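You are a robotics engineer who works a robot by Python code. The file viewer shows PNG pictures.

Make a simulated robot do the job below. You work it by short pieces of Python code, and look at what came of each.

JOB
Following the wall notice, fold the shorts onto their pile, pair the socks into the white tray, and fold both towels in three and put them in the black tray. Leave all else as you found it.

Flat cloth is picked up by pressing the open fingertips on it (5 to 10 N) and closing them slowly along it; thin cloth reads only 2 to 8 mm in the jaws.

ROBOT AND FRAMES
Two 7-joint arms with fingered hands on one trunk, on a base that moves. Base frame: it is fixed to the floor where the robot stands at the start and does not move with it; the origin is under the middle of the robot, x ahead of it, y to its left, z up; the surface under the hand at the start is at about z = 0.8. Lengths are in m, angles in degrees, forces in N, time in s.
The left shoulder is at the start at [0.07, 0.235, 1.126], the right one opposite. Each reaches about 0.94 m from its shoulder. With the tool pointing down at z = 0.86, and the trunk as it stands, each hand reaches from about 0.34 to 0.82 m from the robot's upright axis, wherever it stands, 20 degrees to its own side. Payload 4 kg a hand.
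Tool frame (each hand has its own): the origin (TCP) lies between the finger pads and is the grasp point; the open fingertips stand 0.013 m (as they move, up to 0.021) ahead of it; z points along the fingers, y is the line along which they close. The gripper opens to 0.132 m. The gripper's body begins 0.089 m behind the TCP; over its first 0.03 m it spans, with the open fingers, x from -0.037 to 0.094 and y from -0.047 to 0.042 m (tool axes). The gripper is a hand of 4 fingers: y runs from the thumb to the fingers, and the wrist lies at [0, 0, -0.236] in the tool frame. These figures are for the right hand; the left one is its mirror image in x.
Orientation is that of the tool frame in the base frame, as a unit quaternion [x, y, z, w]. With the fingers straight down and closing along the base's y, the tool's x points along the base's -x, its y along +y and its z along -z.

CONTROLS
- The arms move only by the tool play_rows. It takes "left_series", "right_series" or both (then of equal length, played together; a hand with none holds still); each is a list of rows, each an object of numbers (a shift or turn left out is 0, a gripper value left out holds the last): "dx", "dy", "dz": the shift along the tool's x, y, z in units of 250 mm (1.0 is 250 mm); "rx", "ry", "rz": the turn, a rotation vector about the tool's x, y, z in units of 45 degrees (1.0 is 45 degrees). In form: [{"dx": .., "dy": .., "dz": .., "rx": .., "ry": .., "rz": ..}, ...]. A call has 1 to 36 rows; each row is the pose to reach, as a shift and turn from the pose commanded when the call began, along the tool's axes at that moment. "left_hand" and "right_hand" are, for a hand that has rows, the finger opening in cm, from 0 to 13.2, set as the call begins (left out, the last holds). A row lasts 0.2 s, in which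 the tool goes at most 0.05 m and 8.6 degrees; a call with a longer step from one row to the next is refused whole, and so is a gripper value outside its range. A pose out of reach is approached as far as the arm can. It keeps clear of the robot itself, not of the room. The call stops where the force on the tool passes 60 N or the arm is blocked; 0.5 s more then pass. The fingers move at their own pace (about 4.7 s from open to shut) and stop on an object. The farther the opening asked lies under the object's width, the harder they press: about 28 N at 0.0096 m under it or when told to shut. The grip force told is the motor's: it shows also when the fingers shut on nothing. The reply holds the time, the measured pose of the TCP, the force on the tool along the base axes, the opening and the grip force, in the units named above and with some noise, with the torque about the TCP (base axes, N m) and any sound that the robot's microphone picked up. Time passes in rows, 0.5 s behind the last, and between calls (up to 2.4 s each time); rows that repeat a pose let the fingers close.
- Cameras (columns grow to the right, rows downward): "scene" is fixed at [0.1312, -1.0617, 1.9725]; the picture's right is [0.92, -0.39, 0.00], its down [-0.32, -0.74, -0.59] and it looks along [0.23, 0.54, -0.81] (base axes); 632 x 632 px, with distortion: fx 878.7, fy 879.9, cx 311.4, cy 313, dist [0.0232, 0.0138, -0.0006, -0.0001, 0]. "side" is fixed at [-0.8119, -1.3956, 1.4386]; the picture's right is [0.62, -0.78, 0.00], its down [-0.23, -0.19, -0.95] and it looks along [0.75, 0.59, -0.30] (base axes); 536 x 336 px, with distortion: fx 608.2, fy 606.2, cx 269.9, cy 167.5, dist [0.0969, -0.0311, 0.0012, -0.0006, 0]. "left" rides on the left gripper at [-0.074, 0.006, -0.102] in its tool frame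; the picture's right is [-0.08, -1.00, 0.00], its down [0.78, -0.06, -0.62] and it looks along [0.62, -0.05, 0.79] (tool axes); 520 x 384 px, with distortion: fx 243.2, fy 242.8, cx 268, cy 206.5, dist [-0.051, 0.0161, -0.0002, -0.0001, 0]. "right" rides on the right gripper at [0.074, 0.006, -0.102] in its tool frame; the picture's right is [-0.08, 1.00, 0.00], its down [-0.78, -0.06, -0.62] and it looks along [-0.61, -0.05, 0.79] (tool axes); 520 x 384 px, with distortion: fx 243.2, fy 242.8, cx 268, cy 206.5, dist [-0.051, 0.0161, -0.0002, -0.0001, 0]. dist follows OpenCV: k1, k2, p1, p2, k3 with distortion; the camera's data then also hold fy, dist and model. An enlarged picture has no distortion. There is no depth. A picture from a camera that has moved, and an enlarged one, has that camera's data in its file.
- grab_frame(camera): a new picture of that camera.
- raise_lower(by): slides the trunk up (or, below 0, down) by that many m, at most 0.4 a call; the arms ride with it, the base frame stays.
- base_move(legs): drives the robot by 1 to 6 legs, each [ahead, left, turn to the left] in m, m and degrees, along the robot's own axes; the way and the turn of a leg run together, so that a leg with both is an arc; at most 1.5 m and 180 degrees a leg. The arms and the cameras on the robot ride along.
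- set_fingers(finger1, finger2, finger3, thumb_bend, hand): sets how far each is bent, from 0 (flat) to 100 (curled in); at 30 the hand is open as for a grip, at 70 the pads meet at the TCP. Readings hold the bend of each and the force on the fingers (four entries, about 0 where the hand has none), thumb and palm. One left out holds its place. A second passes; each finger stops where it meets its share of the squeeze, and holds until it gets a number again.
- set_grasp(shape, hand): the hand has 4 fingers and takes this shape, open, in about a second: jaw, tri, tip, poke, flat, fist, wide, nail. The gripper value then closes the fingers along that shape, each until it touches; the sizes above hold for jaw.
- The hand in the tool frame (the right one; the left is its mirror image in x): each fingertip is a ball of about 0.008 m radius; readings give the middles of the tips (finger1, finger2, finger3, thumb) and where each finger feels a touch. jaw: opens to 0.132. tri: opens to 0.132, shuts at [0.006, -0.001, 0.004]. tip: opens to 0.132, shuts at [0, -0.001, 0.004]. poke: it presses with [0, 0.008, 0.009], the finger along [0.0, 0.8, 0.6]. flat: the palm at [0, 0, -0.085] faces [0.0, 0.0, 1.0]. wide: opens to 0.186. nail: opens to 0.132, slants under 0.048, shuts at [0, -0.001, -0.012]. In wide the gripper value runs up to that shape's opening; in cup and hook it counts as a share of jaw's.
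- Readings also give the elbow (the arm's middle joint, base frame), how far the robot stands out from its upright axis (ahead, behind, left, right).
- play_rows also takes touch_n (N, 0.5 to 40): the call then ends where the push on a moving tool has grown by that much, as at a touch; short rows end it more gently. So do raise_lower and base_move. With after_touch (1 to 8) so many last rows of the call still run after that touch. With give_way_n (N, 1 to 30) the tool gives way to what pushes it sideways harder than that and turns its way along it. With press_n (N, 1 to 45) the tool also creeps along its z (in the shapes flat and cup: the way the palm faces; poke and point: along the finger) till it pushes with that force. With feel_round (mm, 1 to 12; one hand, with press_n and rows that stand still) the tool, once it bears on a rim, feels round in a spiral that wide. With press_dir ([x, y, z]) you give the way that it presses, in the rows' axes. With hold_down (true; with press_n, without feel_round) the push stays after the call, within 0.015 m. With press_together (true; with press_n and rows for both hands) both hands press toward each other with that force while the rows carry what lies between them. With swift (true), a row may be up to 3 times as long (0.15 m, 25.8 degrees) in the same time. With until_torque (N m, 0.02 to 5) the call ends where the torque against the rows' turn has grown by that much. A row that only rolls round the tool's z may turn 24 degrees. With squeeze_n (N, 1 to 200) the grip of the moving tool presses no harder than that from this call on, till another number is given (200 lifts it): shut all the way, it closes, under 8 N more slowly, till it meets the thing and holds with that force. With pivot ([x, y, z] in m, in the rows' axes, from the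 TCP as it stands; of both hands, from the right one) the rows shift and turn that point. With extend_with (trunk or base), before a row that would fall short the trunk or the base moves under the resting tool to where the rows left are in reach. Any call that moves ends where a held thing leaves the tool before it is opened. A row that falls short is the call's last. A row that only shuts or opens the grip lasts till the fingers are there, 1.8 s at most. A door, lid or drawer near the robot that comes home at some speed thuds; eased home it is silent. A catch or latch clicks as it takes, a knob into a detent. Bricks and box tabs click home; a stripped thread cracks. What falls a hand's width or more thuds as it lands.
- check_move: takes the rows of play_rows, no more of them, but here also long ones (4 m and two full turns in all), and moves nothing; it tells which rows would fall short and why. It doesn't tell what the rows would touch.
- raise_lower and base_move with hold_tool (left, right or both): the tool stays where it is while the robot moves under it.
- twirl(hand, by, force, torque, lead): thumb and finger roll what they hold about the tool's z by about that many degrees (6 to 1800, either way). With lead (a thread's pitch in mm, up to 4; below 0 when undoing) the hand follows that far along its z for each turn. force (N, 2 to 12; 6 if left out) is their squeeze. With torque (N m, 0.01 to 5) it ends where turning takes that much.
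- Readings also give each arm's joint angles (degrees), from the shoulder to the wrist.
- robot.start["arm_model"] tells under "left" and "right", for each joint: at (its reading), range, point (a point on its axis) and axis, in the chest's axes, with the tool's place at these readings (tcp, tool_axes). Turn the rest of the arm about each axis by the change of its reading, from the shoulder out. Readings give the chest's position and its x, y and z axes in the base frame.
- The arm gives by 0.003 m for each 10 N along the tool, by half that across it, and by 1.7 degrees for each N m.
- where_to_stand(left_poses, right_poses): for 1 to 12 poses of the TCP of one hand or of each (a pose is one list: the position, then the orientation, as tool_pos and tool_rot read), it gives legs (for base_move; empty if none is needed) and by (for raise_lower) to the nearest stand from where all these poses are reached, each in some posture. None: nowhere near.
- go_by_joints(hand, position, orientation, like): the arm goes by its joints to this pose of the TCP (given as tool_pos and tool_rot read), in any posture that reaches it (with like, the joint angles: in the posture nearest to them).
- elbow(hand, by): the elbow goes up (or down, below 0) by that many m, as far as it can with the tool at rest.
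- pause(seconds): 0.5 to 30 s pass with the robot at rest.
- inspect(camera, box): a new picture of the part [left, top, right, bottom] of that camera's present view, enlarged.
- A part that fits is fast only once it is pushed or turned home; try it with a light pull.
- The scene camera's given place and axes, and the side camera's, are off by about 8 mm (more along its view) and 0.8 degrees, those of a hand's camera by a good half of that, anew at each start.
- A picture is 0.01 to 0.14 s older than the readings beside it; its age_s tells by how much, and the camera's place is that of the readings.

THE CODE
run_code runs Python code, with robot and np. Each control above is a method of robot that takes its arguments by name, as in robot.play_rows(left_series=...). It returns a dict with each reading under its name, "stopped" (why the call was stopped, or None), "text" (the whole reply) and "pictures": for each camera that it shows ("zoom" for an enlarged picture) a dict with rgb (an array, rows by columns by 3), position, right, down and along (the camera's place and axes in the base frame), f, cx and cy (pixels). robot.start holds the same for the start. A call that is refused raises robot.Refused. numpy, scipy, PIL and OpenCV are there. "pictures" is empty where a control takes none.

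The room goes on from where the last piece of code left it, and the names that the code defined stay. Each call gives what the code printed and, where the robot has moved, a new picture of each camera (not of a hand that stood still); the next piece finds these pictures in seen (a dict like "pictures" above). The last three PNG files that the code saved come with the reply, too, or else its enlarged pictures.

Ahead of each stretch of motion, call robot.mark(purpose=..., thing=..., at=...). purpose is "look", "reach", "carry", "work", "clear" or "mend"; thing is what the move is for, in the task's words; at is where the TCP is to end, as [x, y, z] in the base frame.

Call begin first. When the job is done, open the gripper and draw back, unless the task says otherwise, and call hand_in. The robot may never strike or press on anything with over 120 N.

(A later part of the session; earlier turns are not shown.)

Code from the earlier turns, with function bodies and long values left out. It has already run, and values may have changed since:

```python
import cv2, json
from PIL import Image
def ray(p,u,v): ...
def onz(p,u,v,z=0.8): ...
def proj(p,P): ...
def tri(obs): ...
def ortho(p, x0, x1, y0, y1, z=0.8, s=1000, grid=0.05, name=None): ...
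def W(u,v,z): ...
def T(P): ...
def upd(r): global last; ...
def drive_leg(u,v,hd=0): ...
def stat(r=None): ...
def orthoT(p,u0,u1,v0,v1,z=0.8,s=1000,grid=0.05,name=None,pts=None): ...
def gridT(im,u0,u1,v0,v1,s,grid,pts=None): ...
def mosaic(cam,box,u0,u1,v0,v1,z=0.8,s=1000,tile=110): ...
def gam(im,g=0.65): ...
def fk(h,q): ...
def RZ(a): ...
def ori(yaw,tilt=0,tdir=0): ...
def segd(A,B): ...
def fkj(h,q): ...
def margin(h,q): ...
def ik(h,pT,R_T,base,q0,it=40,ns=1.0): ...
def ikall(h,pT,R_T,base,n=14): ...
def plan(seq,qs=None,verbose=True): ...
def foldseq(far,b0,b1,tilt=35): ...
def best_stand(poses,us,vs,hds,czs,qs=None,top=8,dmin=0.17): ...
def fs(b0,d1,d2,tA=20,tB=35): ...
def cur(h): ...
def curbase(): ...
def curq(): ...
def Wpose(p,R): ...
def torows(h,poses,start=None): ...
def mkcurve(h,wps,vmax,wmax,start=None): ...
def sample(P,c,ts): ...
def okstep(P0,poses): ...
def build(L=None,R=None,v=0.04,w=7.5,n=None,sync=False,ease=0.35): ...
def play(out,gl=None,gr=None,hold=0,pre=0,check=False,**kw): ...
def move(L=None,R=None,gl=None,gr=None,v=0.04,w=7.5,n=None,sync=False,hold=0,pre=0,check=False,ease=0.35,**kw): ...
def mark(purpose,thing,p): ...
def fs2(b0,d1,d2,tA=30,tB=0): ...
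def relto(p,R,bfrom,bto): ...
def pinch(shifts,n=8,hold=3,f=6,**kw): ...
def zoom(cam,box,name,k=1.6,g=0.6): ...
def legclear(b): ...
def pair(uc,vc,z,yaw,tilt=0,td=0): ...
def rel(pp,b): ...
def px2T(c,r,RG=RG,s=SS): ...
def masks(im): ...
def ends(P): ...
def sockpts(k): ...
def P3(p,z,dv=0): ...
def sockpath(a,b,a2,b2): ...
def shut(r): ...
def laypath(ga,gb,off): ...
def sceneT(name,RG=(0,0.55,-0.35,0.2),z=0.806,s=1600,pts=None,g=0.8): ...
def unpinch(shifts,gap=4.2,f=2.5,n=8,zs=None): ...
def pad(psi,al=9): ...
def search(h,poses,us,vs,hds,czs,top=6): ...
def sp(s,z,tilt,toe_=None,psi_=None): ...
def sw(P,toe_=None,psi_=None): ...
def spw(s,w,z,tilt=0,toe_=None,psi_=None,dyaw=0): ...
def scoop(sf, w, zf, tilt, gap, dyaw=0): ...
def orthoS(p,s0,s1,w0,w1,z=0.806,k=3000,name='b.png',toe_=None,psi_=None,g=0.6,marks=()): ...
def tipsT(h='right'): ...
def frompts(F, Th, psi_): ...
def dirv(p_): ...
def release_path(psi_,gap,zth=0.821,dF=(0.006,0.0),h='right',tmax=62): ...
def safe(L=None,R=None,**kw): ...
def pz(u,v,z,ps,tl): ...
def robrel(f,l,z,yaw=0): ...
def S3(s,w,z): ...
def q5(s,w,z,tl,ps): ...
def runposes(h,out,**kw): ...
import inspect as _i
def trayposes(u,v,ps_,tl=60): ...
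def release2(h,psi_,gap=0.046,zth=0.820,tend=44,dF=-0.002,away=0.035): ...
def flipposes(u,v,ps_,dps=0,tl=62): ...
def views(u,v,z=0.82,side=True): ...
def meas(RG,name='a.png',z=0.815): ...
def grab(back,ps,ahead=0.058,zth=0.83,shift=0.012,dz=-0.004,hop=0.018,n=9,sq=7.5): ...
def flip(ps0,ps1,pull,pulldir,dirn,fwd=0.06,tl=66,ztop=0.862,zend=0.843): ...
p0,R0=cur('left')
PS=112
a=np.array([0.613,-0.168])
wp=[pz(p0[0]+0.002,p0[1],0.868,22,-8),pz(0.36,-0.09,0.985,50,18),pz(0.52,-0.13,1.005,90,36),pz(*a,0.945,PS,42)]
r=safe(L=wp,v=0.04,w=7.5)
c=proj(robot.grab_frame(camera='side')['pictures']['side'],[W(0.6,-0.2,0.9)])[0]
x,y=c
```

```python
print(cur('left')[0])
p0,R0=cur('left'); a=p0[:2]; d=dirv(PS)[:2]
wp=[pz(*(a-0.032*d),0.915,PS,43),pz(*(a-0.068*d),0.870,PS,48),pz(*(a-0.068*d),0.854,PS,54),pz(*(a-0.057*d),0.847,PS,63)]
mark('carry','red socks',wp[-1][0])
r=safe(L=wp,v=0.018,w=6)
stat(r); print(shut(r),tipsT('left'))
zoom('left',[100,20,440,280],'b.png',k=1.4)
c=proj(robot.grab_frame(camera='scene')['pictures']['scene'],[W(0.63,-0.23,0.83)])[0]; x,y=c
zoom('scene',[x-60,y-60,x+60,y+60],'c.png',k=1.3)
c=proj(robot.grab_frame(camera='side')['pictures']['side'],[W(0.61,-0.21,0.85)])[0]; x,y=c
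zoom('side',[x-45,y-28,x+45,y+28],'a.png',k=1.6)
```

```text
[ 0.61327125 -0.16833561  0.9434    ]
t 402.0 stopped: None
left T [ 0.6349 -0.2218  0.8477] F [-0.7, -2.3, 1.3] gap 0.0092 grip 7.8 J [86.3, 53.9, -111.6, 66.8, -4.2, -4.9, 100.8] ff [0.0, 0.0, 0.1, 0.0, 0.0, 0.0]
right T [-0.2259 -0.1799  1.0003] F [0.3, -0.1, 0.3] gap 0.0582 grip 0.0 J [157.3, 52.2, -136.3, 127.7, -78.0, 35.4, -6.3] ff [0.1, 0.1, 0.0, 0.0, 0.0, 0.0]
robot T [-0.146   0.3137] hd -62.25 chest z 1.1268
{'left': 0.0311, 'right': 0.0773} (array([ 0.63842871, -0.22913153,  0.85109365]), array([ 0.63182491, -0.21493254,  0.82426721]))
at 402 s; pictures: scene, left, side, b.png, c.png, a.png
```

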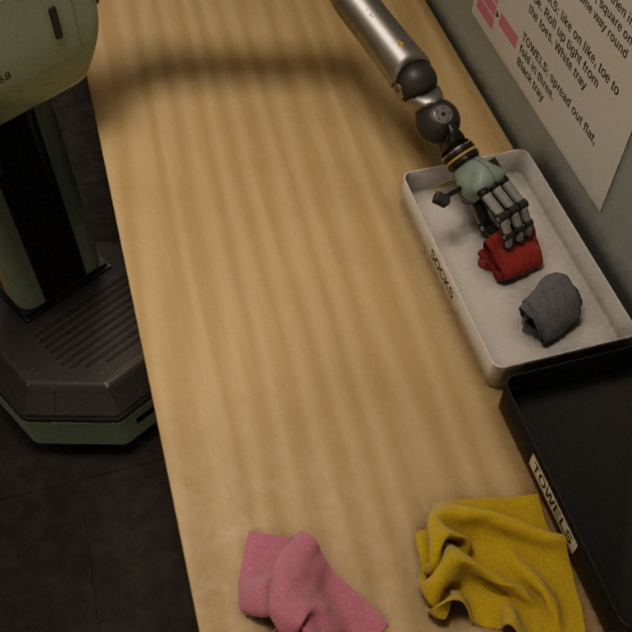

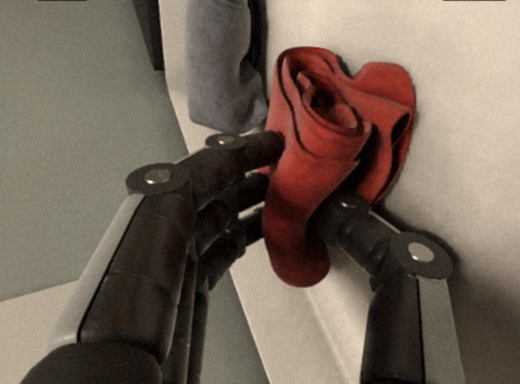

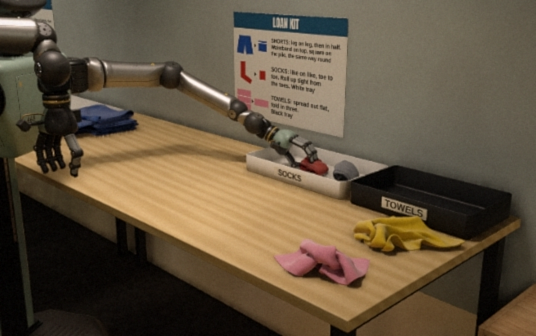

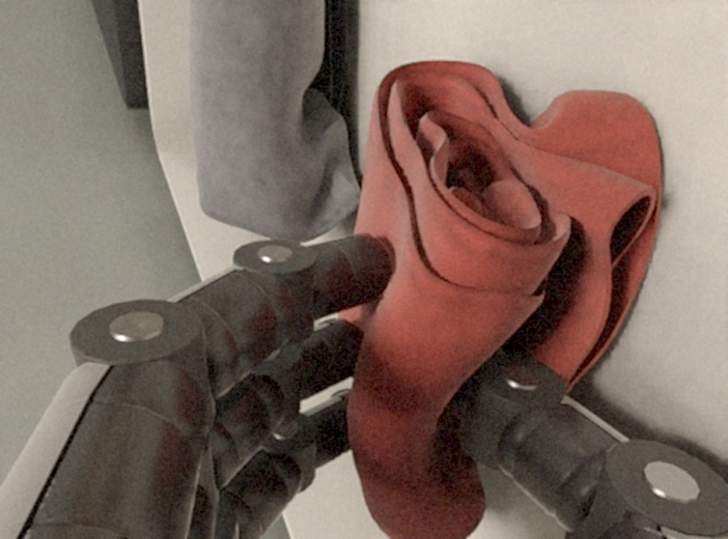

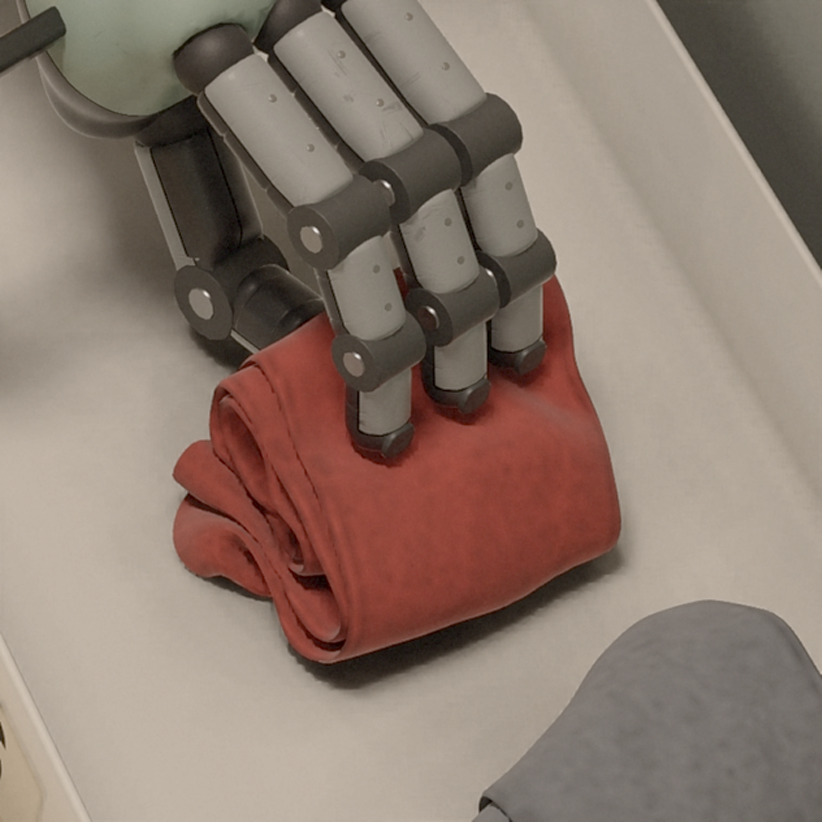

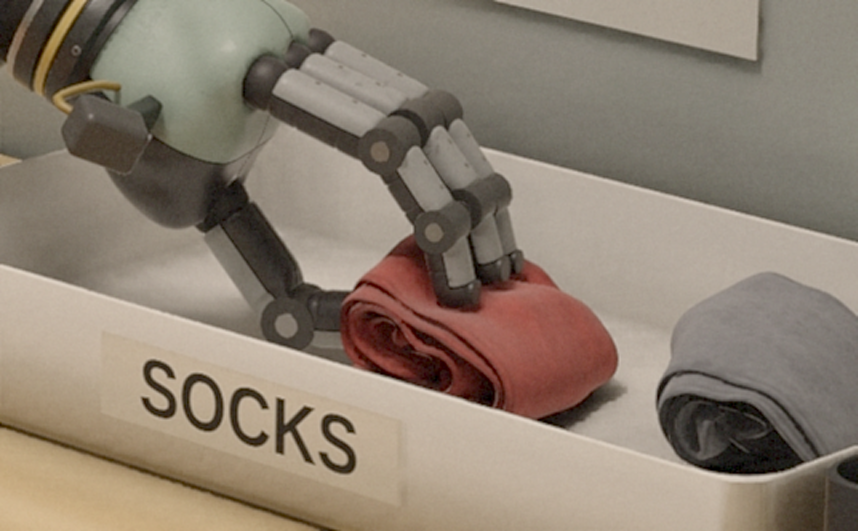

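```python
out=release2('left',PS,zth=0.822,away=0.032)
p,Rm=out[-1]
out+= [(p+dirv(PS)*0.008+[0,0,0.02],Rm),(p+dirv(PS)*0.014+[0,0,0.05],Rm),(p+dirv(PS)*0.02+[-0.008,0,0.085],Rm),(p+dirv(PS)*0.025+[-0.02,0,0.115],Rm)]
mark('clear','red socks',out[-1][0])
r=runposes('left',out,gl=4.6)
stat(r); print(shut(r),tipsT('left'))
zoom('left',[100,0,440,260],'b.png',k=1.4)
c=proj(robot.grab_frame(camera='side')['pictures']['side'],[W(0.61,-0.28,0.85)])[0]; x,y=c
zoom('side',[x-45,y-28,x+45,y+28],'c.png',k=1.6)
sceneT('a.png',RG=(0.48,0.76,-0.48,-0.1),z=0.825,s=2400)
```

```text
t 405.7 stopped: None
left T [ 0.5879 -0.1531  0.9742] F [-0.7, -1.3, 0.9] gap 0.0462 grip 0.1 J [112.5, 59.5, -110.9, 80.9, -48.0, -1.2, 107.7] ff [0.0, 0.0, 0.1, 0.0, 0.0, 0.0]
right T [-0.2261 -0.1801  1.0001] F [0.6, -0.2, 0.6] gap 0.0582 grip 0.1 J [157.1, 52.2, -136.3, 127.7, -77.9, 35.2, -6.3] ff [0.1, 0.0, 0.0, 0.0, 0.0, 0.0]
robot T [-0.146   0.3137] hd -62.25 chest z 1.1277
{'left': 0.0642, 'right': 0.0773} (array([ 0.59765683, -0.17677491,  0.99214348]), array([ 0.57915485, -0.13267154,  0.94925747]))
at 406 s; pictures: scene, left, side, b.png, c.png, a.png
```

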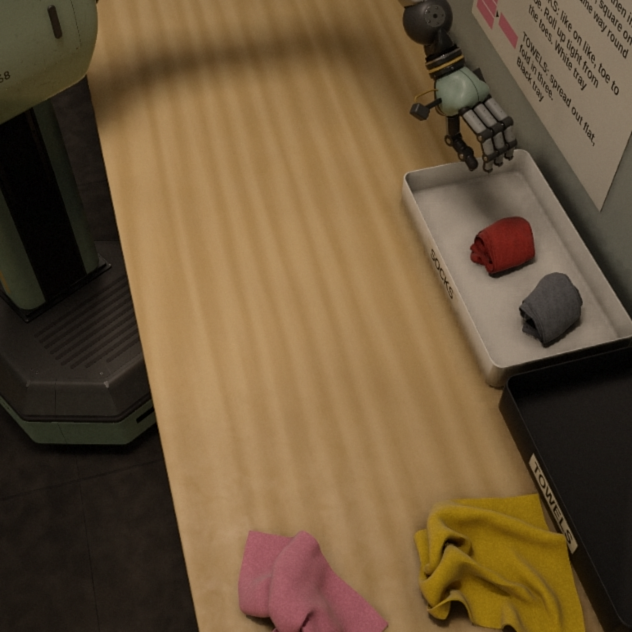

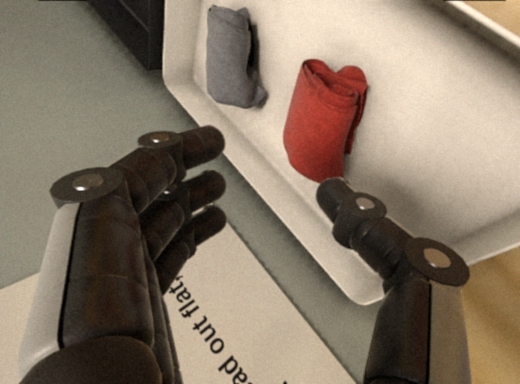

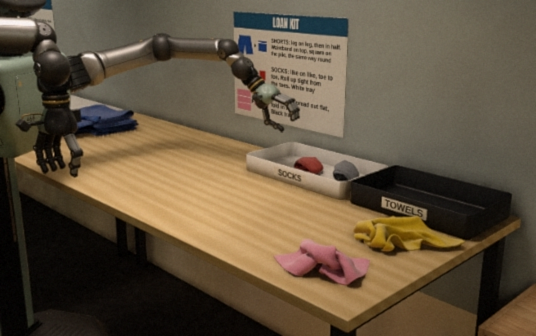

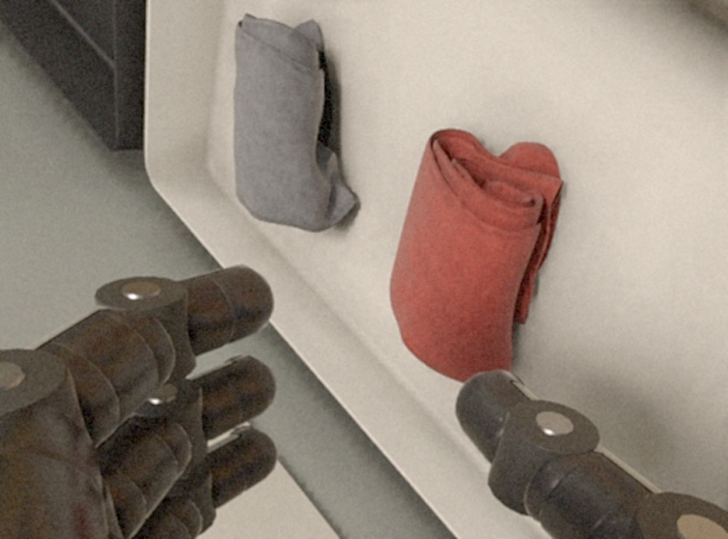

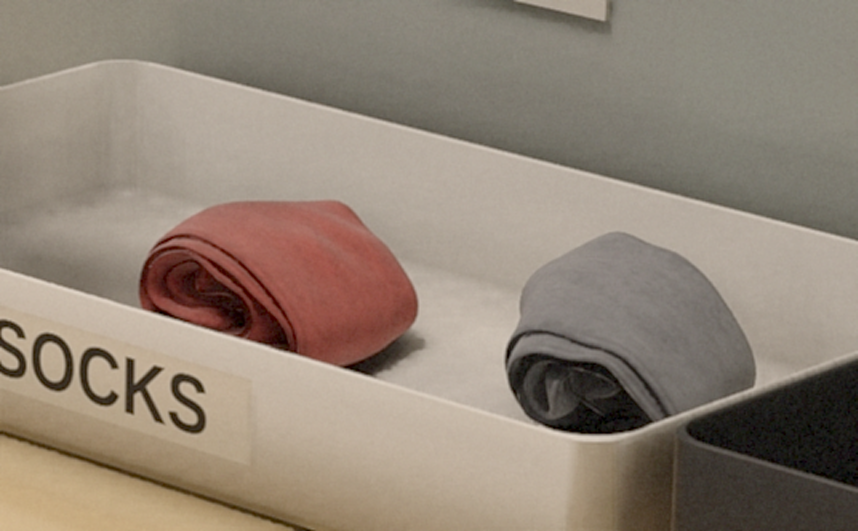

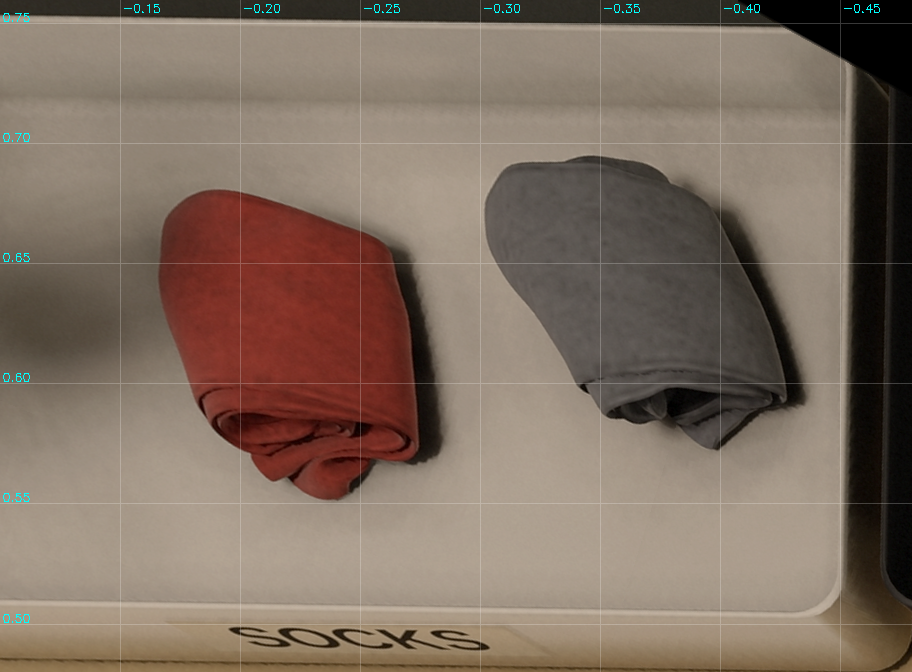

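```python
zoom('scene',[400,480,600,632],'a.png',k=1.6,g=0.7)
zoom('scene',[225,510,405,632],'b.png',k=1.6,g=0.7)
z1=robot.inspect(camera='side',box=[265,205,385,290])['pictures']['zoom']['rgb']
z2=robot.inspect(camera='side',box=[345,190,475,270])['pictures']['zoom']['rgb']
z3=robot.inspect(camera='side',box=[230,70,330,130])['pictures']['zoom']['rgb']
print(z1.shape,z2.shape,z3.shape)
Wd=900
ims=[cv2.resize(gam(z,0.7),(Wd,int(Wd*z.shape[0]/z.shape[1])),interpolation=cv2.INTER_CUBIC) for z in (z1,z2,z3)]
Image.fromarray(np.vstack(ims)).save('c.png')
```

```text
(332, 536, 3) (332, 536, 3) (332, 536, 3)
at 406 s; pictures: a.png, b.png, c.png
```

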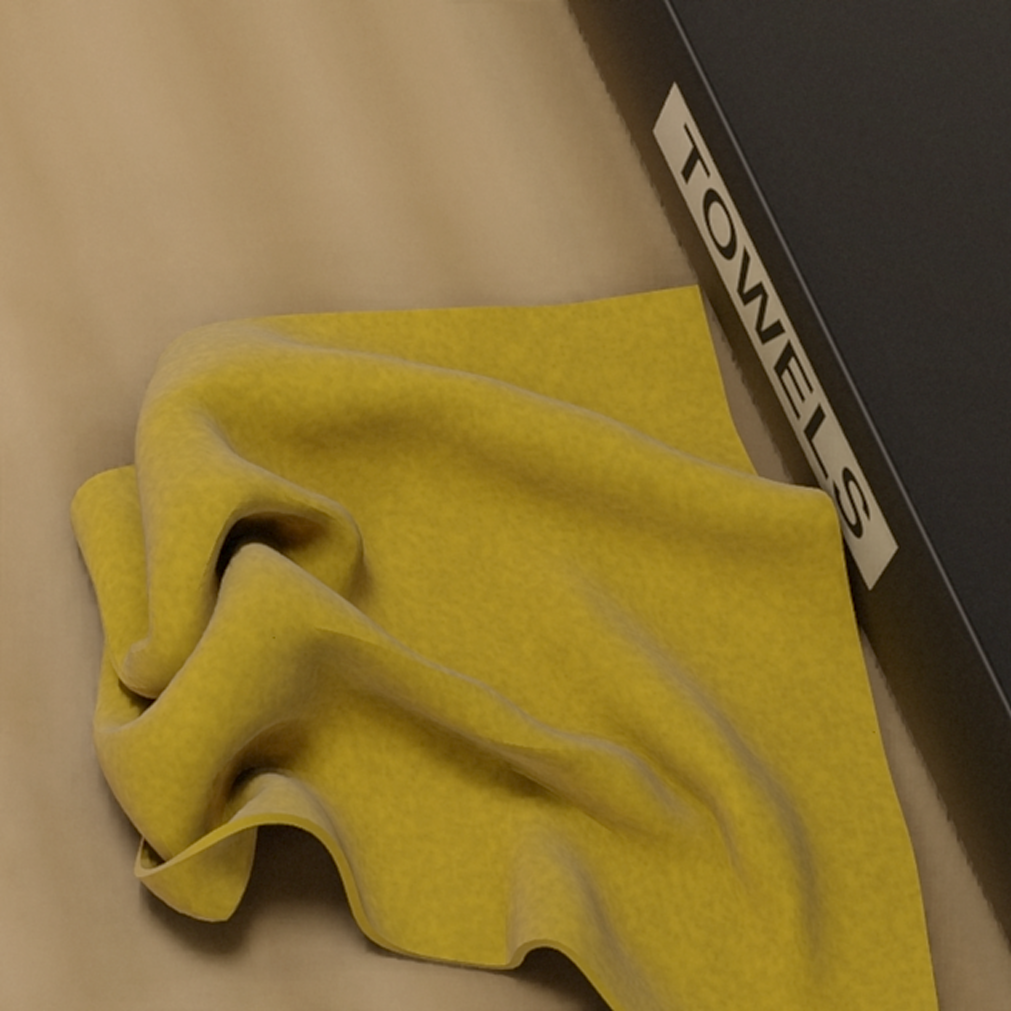

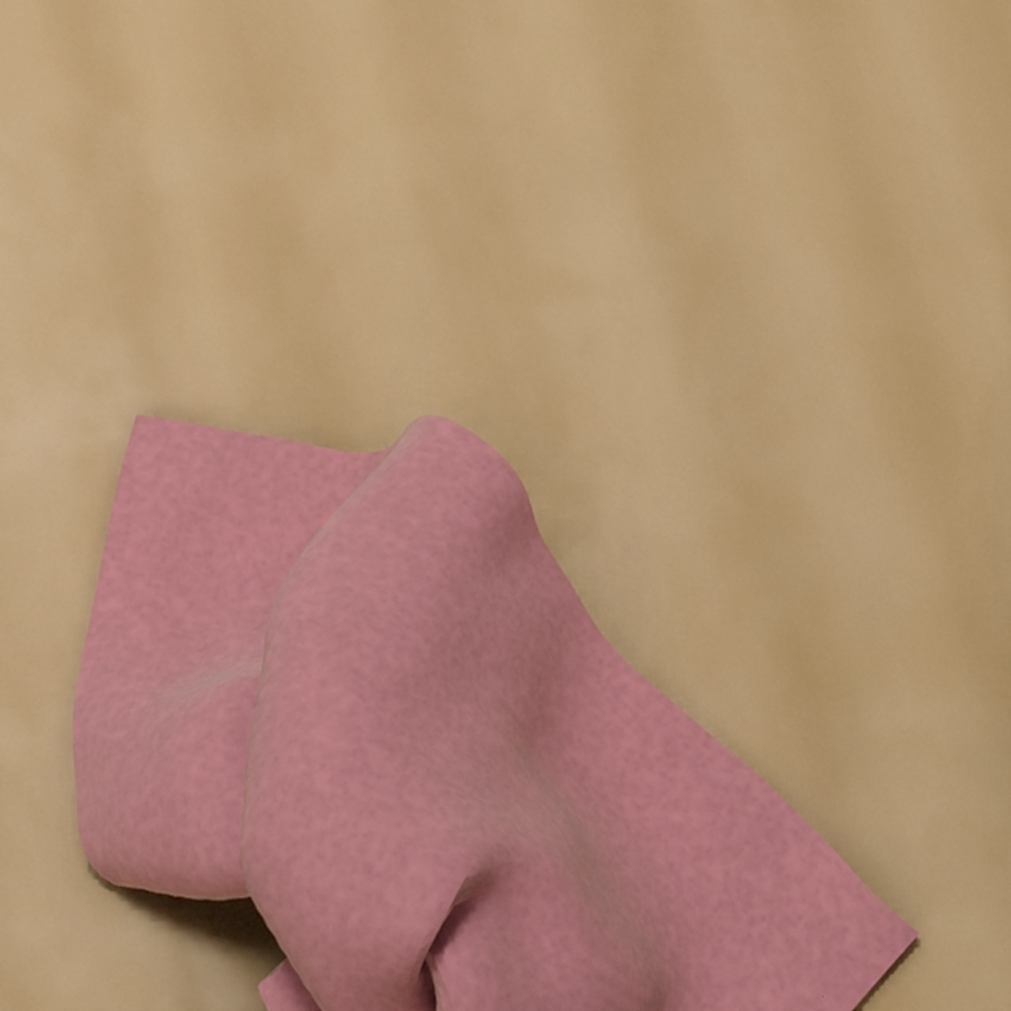

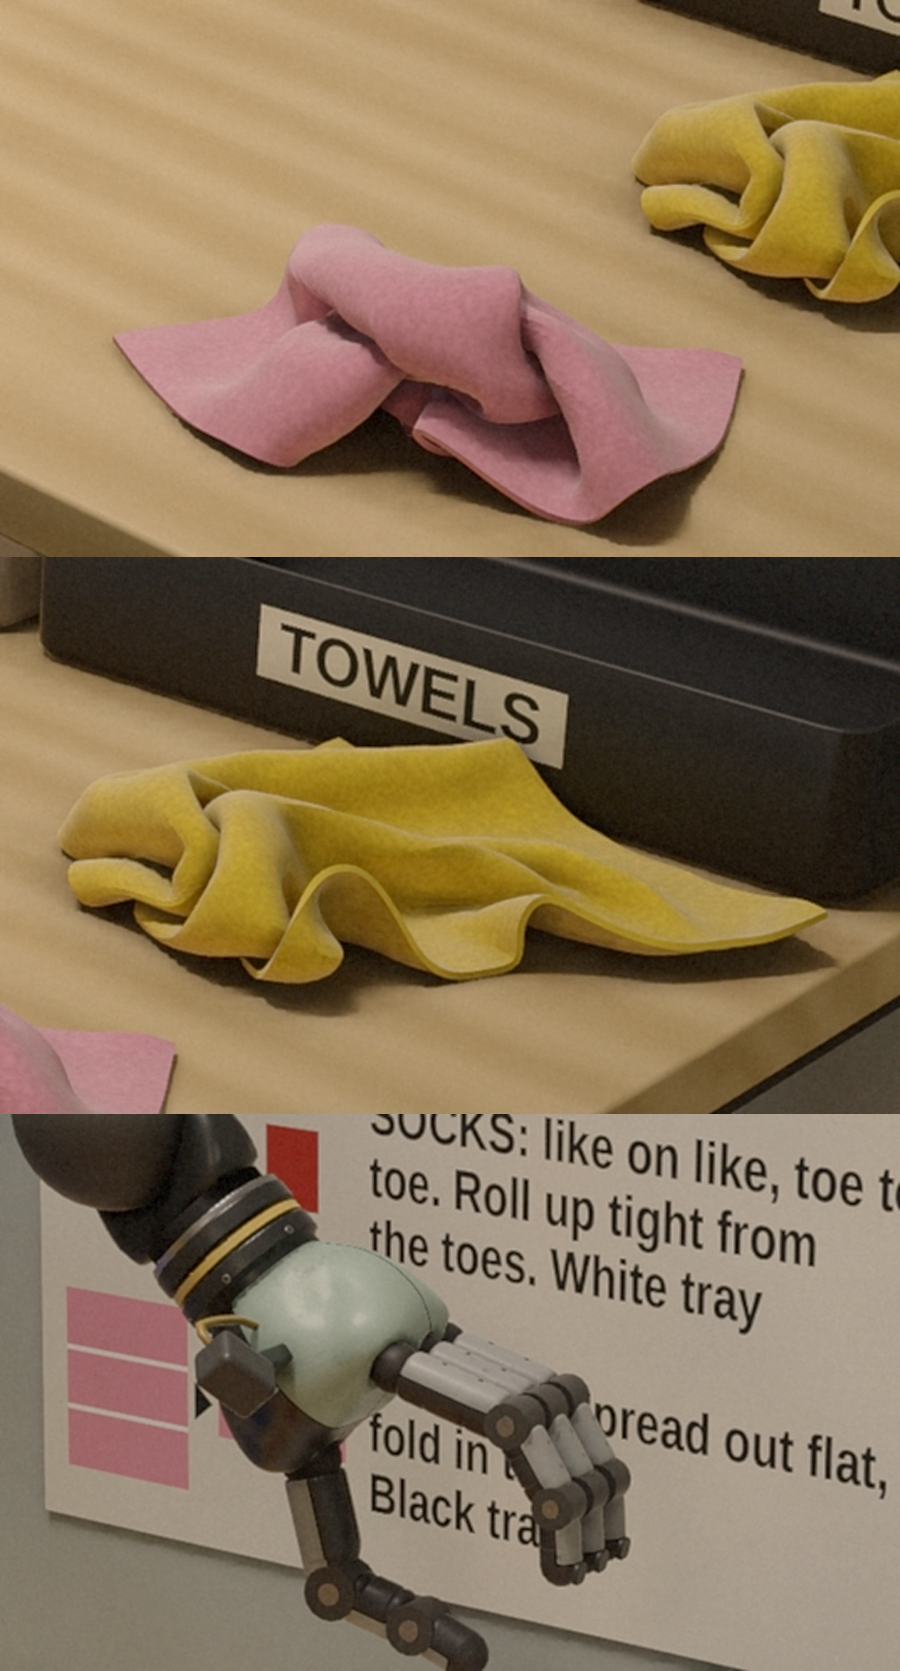

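```python
sceneT('a.png',RG=(-0.02,0.56,-0.92,-0.5),z=0.803,s=1700)
im=mosaic('side',[265,195,475,295],-0.02,0.56,-0.92,-0.5,z=0.803,s=1700,tile=110)
Image.fromarray(gridT(gam(im,0.7),-0.02,0.56,-0.92,-0.5,1700,0.05,None)).save('b.png')
```

```text
at 406 s; pictures: a.png, b.png
```

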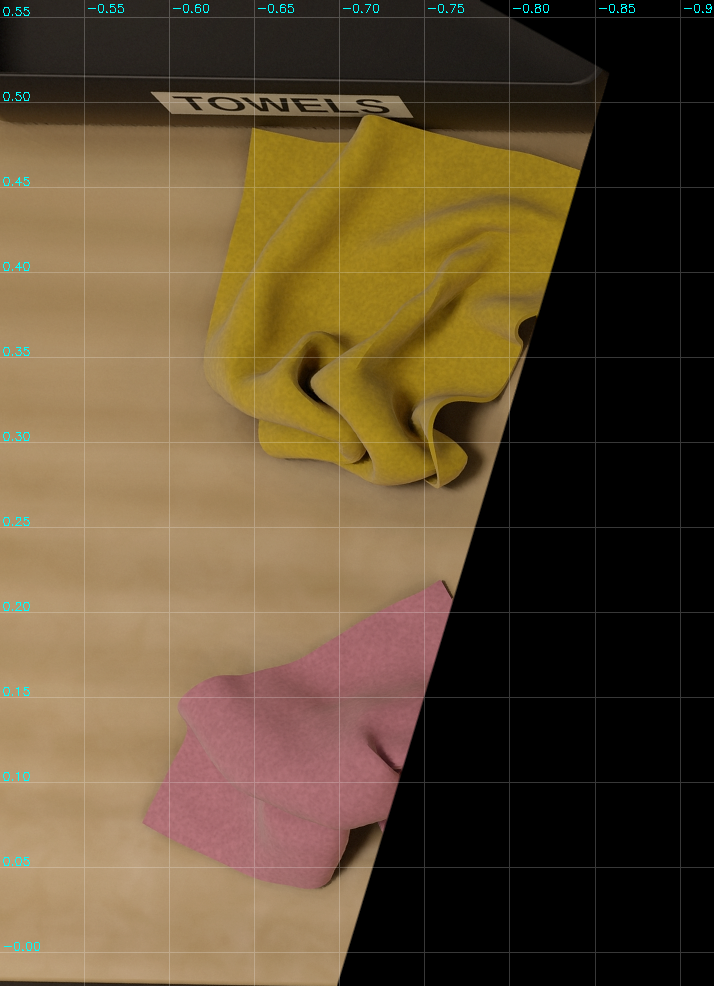

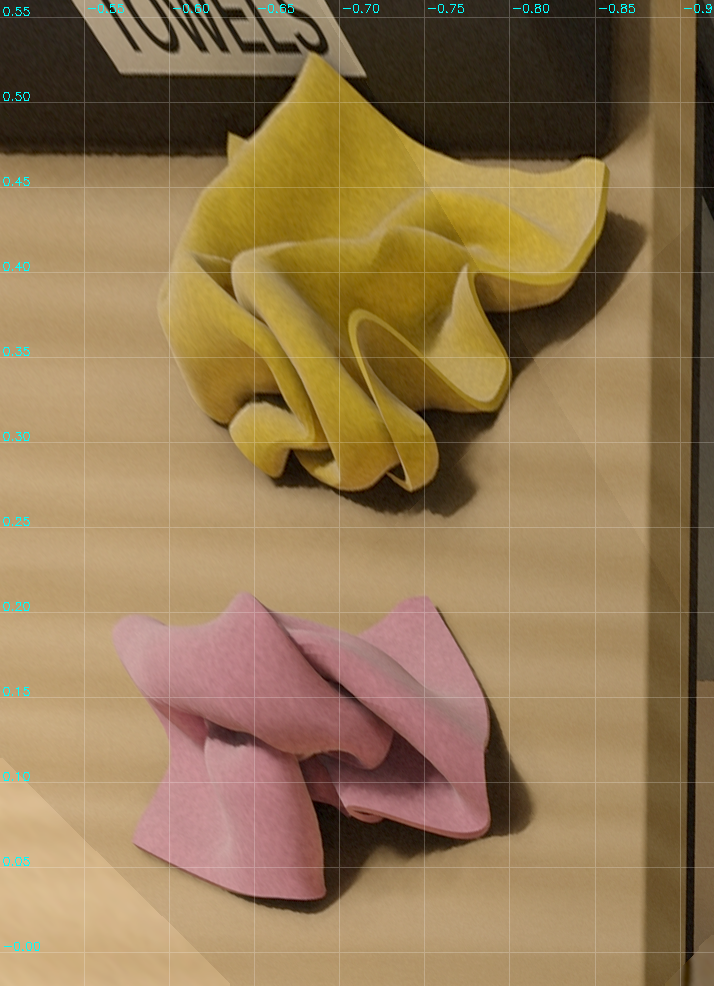

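```python
Qs2={'left':np.array([114,25,-125,90,-65,20,30.]),'right':np.array([114,25,-125,90,-65,20,30.])}
def two(u,vc,z,tl,hw=0.125,ps=0): return (pz(u,vc+hw,z,ps,tl),pz(u,vc-hw,z,ps,tl))
vc=-0.42
for bu in (-0.42,-0.34,-0.26,-0.18):
  for cz in (1.13,1.25):
    b_=(bu,vc,0,cz); s=''
    for nm,P in [('hang',two(0.44,vc,1.11,-30)),('near-45',two(0.10,vc,0.835,-45)),('near-30',two(0.10,vc,0.835,-30)),('near0',two(0.10,vc,0.82,0)),('fold+30',two(0.30,vc,0.835,30)),('fold+45',two(0.30,vc,0.835,45)),('far0',two(0.38,vc,0.82,5)),('back-45',two(0.2,vc,0.84,-45))]:
        q,e,er,Pp=ik('left',P[0][0],P[0][1],b_,Qs2['left'],it=60)
        m=margin('left',q) if e<0.002 and er<1 else -e*1000-er
        s+=' %s:%d(j6 %d)'%(nm,m,q[5])
    print(b_,s)
```

```text
(-0.42, -0.42, 0, 1.13)  hang:-35(j6 52) near-45:11(j6 -44) near-30:18(j6 -23) near0:21(j6 16) fold+30:-133(j6 76) fold+45:-159(j6 85) far0:-113(j6 62) back-45:24(j6 -40)
(-0.42, -0.42, 0, 1.25)  hang:-6(j6 43) near-45:24(j6 -65) near-30:24(j6 -40) near0:23(j6 3) fold+30:-136(j6 71) fold+45:-172(j6 82) far0:-108(j6 51) back-45:31(j6 -53)
(-0.34, -0.42, 0, 1.13)  hang:18(j6 28) near-45:-10(j6 -44) near-30:3(j6 -26) near0:22(j6 11) fold+30:-84(j6 73) fold+45:-130(j6 85) far0:-29(j6 53) back-45:14(j6 -43)
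(-0.34, -0.42, 0, 1.25)  hang:23(j6 11) near-45:2(j6 -59) near-30:15(j6 -46) near0:23(j6 -3) fold+30:-96(j6 69) fold+45:-136(j6 78) far0:-41(j6 54) back-45:26(j6 -62)
(-0.26, -0.42, 0, 1.13)  hang:19(j6 20) near-45:-58(j6 -31) near-30:-42(j6 -22) near0:9(j6 6) fold+30:-29(j6 70) fold+45:-81(j6 79) far0:16(j6 37) back-45:1(j6 -43)
(-0.26, -0.42, 0, 1.25)  hang:22(j6 5) near-45:-25(j6 -48) near-30:4(j6 -49) near0:18(j6 -11) fold+30:-24(j6 65) fold+45:-93(j6 75) far0:18(j6 28) back-45:5(j6 -61)
(-0.18, -0.42, 0, 1.13)  hang:18(j6 18) near-45:-100(j6 -18) near-30:-83(j6 -12) near0:-90(j6 2) fold+30:11(j6 56) fold+45:-57(j6 75) far0:20(j6 27) back-45:-50(j6 -34)
(-0.18, -0.42, 0, 1.25)  hang:21(j6 2) near-45:-58(j6 -50) near-30:-22(j6 -45) near0:6(j6 -20) fold+30:13(j6 46) fold+45:-27(j6 70) far0:21(j6 15) back-45:-20(j6 -48)
at 406 s; pictures: none, as the robot has not moved
```

```python
for cz in (1.2,1.28,1.36):
  print('cz',cz)
  for tl,z in ((-55,0.84),(-45,0.835),(-30,0.83),(0,0.82),(4,0.82),(30,0.835)):
    s=''
    for dist in (0.30,0.34,0.38,0.42,0.46,0.50,0.58,0.62,0.66,0.70):
        P=two(dist,0,z,tl)
        q,e,er,Pp=ik('left',P[0][0],P[0][1],(0,0,0,cz),Qs2['left'],it=60)
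        m=margin('left',q) if e<0.002 and er<1 else -e*1000-er
        s+=' %.2f:%4d'%(dist,m)
    print('%4d'%tl,s)
```

```text
cz 1.2
 -55  0.30: -91 0.34: -66 0.38: -42 0.42: -27 0.46: -16 0.50:   1 0.58:  25 0.62:  28 0.66:  29 0.70:  30
 -45  0.30: -65 0.34: -40 0.38: -15 0.42:   1 0.46:   7 0.50:  13 0.58:  26 0.62:  31 0.66:  32 0.70:  33
 -30  0.30: -43 0.34: -23 0.38:   1 0.42:   6 0.46:  13 0.50:  19 0.58:  25 0.62:  27 0.66:  29 0.70:  31
   0  0.30:   4 0.34:  10 0.38:  17 0.42:  22 0.46:  22 0.50:  22 0.58:  22 0.62:  21 0.66:  19 0.70:   9
   4  0.30:   6 0.34:  13 0.38:  20 0.42:  22 0.46:  22 0.50:  22 0.58:  20 0.62:  19 0.66:  16 0.70: -12
  30  0.30:  22 0.34:  21 0.38:  19 0.42:  17 0.46:  14 0.50:  10 0.58: -35 0.62: -71 0.66:-102 0.70:-123
cz 1.28
 -55  0.30: -78 0.34: -64 0.38: -55 0.42: -54 0.46: -14 0.50:  16 0.58:  13 0.62:  20 0.66:  25 0.70:  28
 -45  0.30: -48 0.34: -36 0.38: -34 0.42:  -5 0.46:   5 0.50:  24 0.58:  29 0.62:  31 0.66:  32 0.70:  32
 -30  0.30:  -3 0.34:   5 0.38:  11 0.42:  16 0.46:  21 0.50:  25 0.58:  31 0.62:  32 0.66:  33 0.70:  33
   0  0.30:  13 0.34:  19 0.38:  22 0.42:  23 0.46:  23 0.50:  24 0.58:  23 0.62:  22 0.66:  21 0.70:  -3
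   4  0.30:  15 0.34:  21 0.38:  23 0.42:  23 0.46:  23 0.50:  23 0.58:  22 0.62:  20 0.66:  13 0.70: -24
  30  0.30:  22 0.34:  21 0.38:  20 0.42:  18 0.46:  15 0.50:  10 0.58: -48 0.62: -84 0.66:-112 0.70:-131
cz 1.36
 -55  0.30: -91 0.34: -86 0.38:  13 0.42:  12 0.46:   5 0.50:  -3 0.58:  15 0.62:  21 0.66:  25 0.70:  28
 -45  0.30: -68 0.34:  19 0.38:-103 0.42:  10 0.46:   7 0.50:  14 0.58:  26 0.62:  29 0.66:  30 0.70:  32
 -30  0.30:   1 0.34:  10 0.38:  24 0.42:  28 0.46:  30 0.50:  31 0.58:  33 0.62:  33 0.66:  34 0.70:  34
   0  0.30:  22 0.34:  24 0.38:  25 0.42:  25 0.46:  26 0.50:  26 0.58:  26 0.62:  25 0.66:   9 0.70: -27
   4  0.30:  23 0.34:  24 0.38:  24 0.42:  25 0.46:  25 0.50:  25 0.58:  24 0.62:  22 0.66: -11 0.70: -45
  30  0.30:  22 0.34:  21 0.38:  20 0.42:  18 0.46:  15 0.50:   2 0.58: -67 0.62:-108 0.66:-129 0.70:-146
at 406 s; pictures: none, as the robot has not moved
```

```python
LA=pz(0.092,-0.606,0.818,62,3); RB=pz(0.200,-0.745,0.818,28,3)
seq=[(LA,RB),two(0.22,-0.55,1.0,-15,0.11),two(0.40,-0.42,1.13,-30),two(0.10,-0.42,0.835,-35)]
for b_ in [(-0.30,-0.42,0,1.24),(-0.30,-0.45,0,1.24),(-0.30,-0.50,0,1.24)]:
    print(plan([(b_,L_,R_) for L_,R_ in seq],qs=Qs2))
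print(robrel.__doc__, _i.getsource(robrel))
print(cur('left'),cur('right'),curbase())
```

```text
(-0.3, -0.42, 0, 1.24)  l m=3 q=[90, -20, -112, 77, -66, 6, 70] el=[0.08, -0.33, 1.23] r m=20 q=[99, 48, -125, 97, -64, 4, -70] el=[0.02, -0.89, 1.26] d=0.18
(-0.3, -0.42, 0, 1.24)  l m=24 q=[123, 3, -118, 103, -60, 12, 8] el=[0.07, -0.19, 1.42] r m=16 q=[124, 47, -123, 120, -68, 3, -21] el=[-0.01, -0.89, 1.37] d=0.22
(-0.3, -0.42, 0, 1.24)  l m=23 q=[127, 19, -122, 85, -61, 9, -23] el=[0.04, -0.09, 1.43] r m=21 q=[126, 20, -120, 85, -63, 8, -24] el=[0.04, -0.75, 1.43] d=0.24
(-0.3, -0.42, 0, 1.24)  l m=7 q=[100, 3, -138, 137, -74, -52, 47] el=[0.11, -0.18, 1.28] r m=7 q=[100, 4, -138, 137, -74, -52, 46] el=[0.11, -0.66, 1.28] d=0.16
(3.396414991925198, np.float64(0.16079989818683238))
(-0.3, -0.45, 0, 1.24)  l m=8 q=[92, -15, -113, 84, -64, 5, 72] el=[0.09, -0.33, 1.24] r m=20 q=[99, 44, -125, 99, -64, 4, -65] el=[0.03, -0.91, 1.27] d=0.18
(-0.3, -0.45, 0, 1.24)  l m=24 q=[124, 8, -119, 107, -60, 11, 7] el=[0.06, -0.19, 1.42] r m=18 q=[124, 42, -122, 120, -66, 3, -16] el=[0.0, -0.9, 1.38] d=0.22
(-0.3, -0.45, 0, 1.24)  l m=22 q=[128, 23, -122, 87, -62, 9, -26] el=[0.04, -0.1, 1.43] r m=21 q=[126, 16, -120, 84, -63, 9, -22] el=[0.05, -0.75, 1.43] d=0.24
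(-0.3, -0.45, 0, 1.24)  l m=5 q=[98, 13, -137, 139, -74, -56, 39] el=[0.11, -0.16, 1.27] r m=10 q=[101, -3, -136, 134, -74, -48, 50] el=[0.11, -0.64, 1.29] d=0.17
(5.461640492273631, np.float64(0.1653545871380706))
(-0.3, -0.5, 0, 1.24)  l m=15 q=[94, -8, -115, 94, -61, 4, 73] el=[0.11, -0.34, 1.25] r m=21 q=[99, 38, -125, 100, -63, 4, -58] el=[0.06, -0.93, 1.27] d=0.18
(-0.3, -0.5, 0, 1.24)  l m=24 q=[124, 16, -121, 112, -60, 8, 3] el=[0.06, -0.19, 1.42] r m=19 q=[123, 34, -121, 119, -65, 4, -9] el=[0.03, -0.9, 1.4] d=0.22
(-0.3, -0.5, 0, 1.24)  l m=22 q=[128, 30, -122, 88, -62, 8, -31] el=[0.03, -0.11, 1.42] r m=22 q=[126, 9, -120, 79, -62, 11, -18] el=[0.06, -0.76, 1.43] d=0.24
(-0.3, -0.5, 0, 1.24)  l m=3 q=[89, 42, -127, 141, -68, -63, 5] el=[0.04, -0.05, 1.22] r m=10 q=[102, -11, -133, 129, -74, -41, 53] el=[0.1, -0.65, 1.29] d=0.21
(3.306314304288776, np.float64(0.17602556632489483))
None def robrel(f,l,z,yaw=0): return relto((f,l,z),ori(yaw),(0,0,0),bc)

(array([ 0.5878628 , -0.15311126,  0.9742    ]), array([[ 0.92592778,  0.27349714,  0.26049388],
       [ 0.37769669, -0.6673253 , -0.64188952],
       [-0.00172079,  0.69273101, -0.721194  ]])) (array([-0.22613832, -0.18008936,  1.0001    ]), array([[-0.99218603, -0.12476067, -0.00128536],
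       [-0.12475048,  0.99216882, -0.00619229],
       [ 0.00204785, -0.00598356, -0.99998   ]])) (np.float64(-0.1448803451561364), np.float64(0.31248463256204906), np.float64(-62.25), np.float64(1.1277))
at 406 s; pictures: none, as the robot has not moved
```

```python
S1=(-0.31,-0.47,0)
bc=tuple(float(x) for x in curbase()[:3])
def carried(P,frm,to):
    # pose P as seen from stand frm, reproduced at stand to
    Ra=RZ(frm[2]); Rb=RZ(to[2]); p=Ra.T@(P[0]-np.array([frm[0],frm[1],0]))
    return (Rb@p+np.array([to[0],to[1],0]),Rb@Ra.T@P[1])
LAh=pz(0.092,-0.602,0.925,62,0); RBh=pz(0.200,-0.748,0.925,28,0)
print(plan([((*S1,1.128),LA,RB),((*S1,1.128),LAh,RBh)],qs=Qs2))
Lt=carried(LAh,S1,bc); Rt=carried(RBh,S1,bc); print(Lt[0],Rt[0])
Lw=[pz(0.36,-0.10,1.0,70,20),Lt]; Rw=[Rt]
print(move(Lw,Rw,check=True,v=0.048,w=8)[:300])
```

```text
(-0.31, -0.47, 0, 1.128)  l m=12 q=[111, -11, -111, 94, -60, 19, 79] el=[0.07, -0.32, 1.24] r m=16 q=[116, 41, -129, 104, -68, 16, -60] el=[0.01, -0.91, 1.23] d=0.18
(-0.31, -0.47, 0, 1.128)  l m=12 q=[128, -11, -110, 96, -59, 35, 81] el=[0.03, -0.33, 1.33] r m=12 q=[132, 42, -131, 107, -72, 26, -60] el=[-0.03, -0.92, 1.3] d=0.17
(12.258355446099742, np.float64(0.1660878892202504))
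[-0.07452168 -0.10474151  0.925     ] [-0.1534435 -0.2682999  0.925    ]
every row is in reach
left fingertips at the last pose, as now bent (base frame): [[0.113, -0.068, 0.918], [0.111, -0.091, 0.918], [0.108, -0.113, 0.918], [0.174, -0.098, 0.92]]
right fingertips at the last pose, as now bent (base frame): [[0.001, -0.244, 0.92], [0.016, -0.226, 0.919], [0.031, -0.20
at 406 s; pictures: scene, side
```

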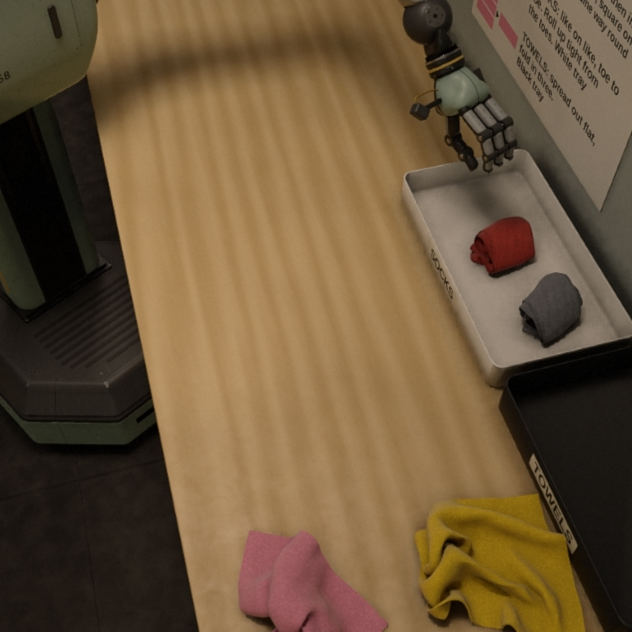

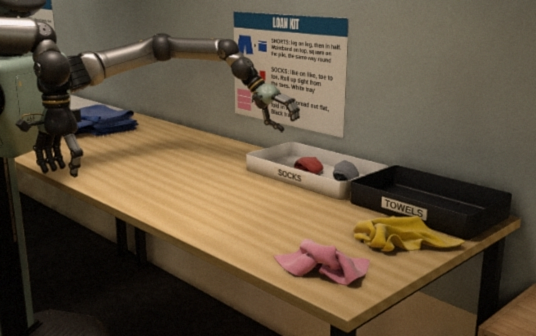

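```python
mark('reach','pink towel',LA[0])
r=safe(Lw,Rw,v=0.048,w=8,gl=4.2,gr=4.2)
r=upd(robot.base_move(legs=[drive_leg(*S1)]))
stat(r)
def handortho(RG,name='a.png',z=0.803,pts=None,cams=('left','right')):
    s=int(620/max(RG[1]-RG[0],RG[3]-RG[2])); ims=[]
    for c in cams:
        p=robot.grab_frame(camera=c)['pictures'][c]
        cc=proj(p,[W(u,v,z) for u in RG[:2] for v in RG[2:]])
        H0,W0=p['rgb'].shape[:2]
        box=[max(0,cc[:,0].min()),max(0,cc[:,1].min()),min(W0,cc[:,0].max()),min(H0,cc[:,1].max())]
        im=mosaic(c,box,*RG,z=z,s=s,tile=170)
        ims.append(gridT(gam(im,0.7),*RG,s,0.05,pts))
    Image.fromarray(np.hstack(ims)).save(name)
handortho((0.0,0.3,-0.84,-0.54),pts=[LA[0][:2],RB[0][:2]])
zoom('left',[60,0,460,300],'b.png',k=1.6); zoom('right',[60,0,460,300],'c.png',k=1.6)
```

```text
t 415.4 stopped: None
left T [ 0.0845 -0.6045  0.9242] F [0.3, 0.1, 0.2] gap 0.0418 grip 0.0 J [124.1, -8.5, -104.6, 96.7, -65.8, 30.6, 79.5] ff [0.1, 0.0, 0.0, 0.0, 0.0, 0.0]
right T [ 0.191  -0.754   0.9251] F [0.1, 0.4, 0.6] gap 0.0426 grip 0.0 J [134.7, 40.9, -133.8, 108.2, -68.9, 26.9, -58.5] ff [0.0, 0.0, 0.0, 0.0, 0.0, 0.0]
robot T [-0.3172 -0.4638] hd -1.55 chest z 1.1278
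at 415 s; pictures: scene, right, left, side, a.png, b.png, c.png
```

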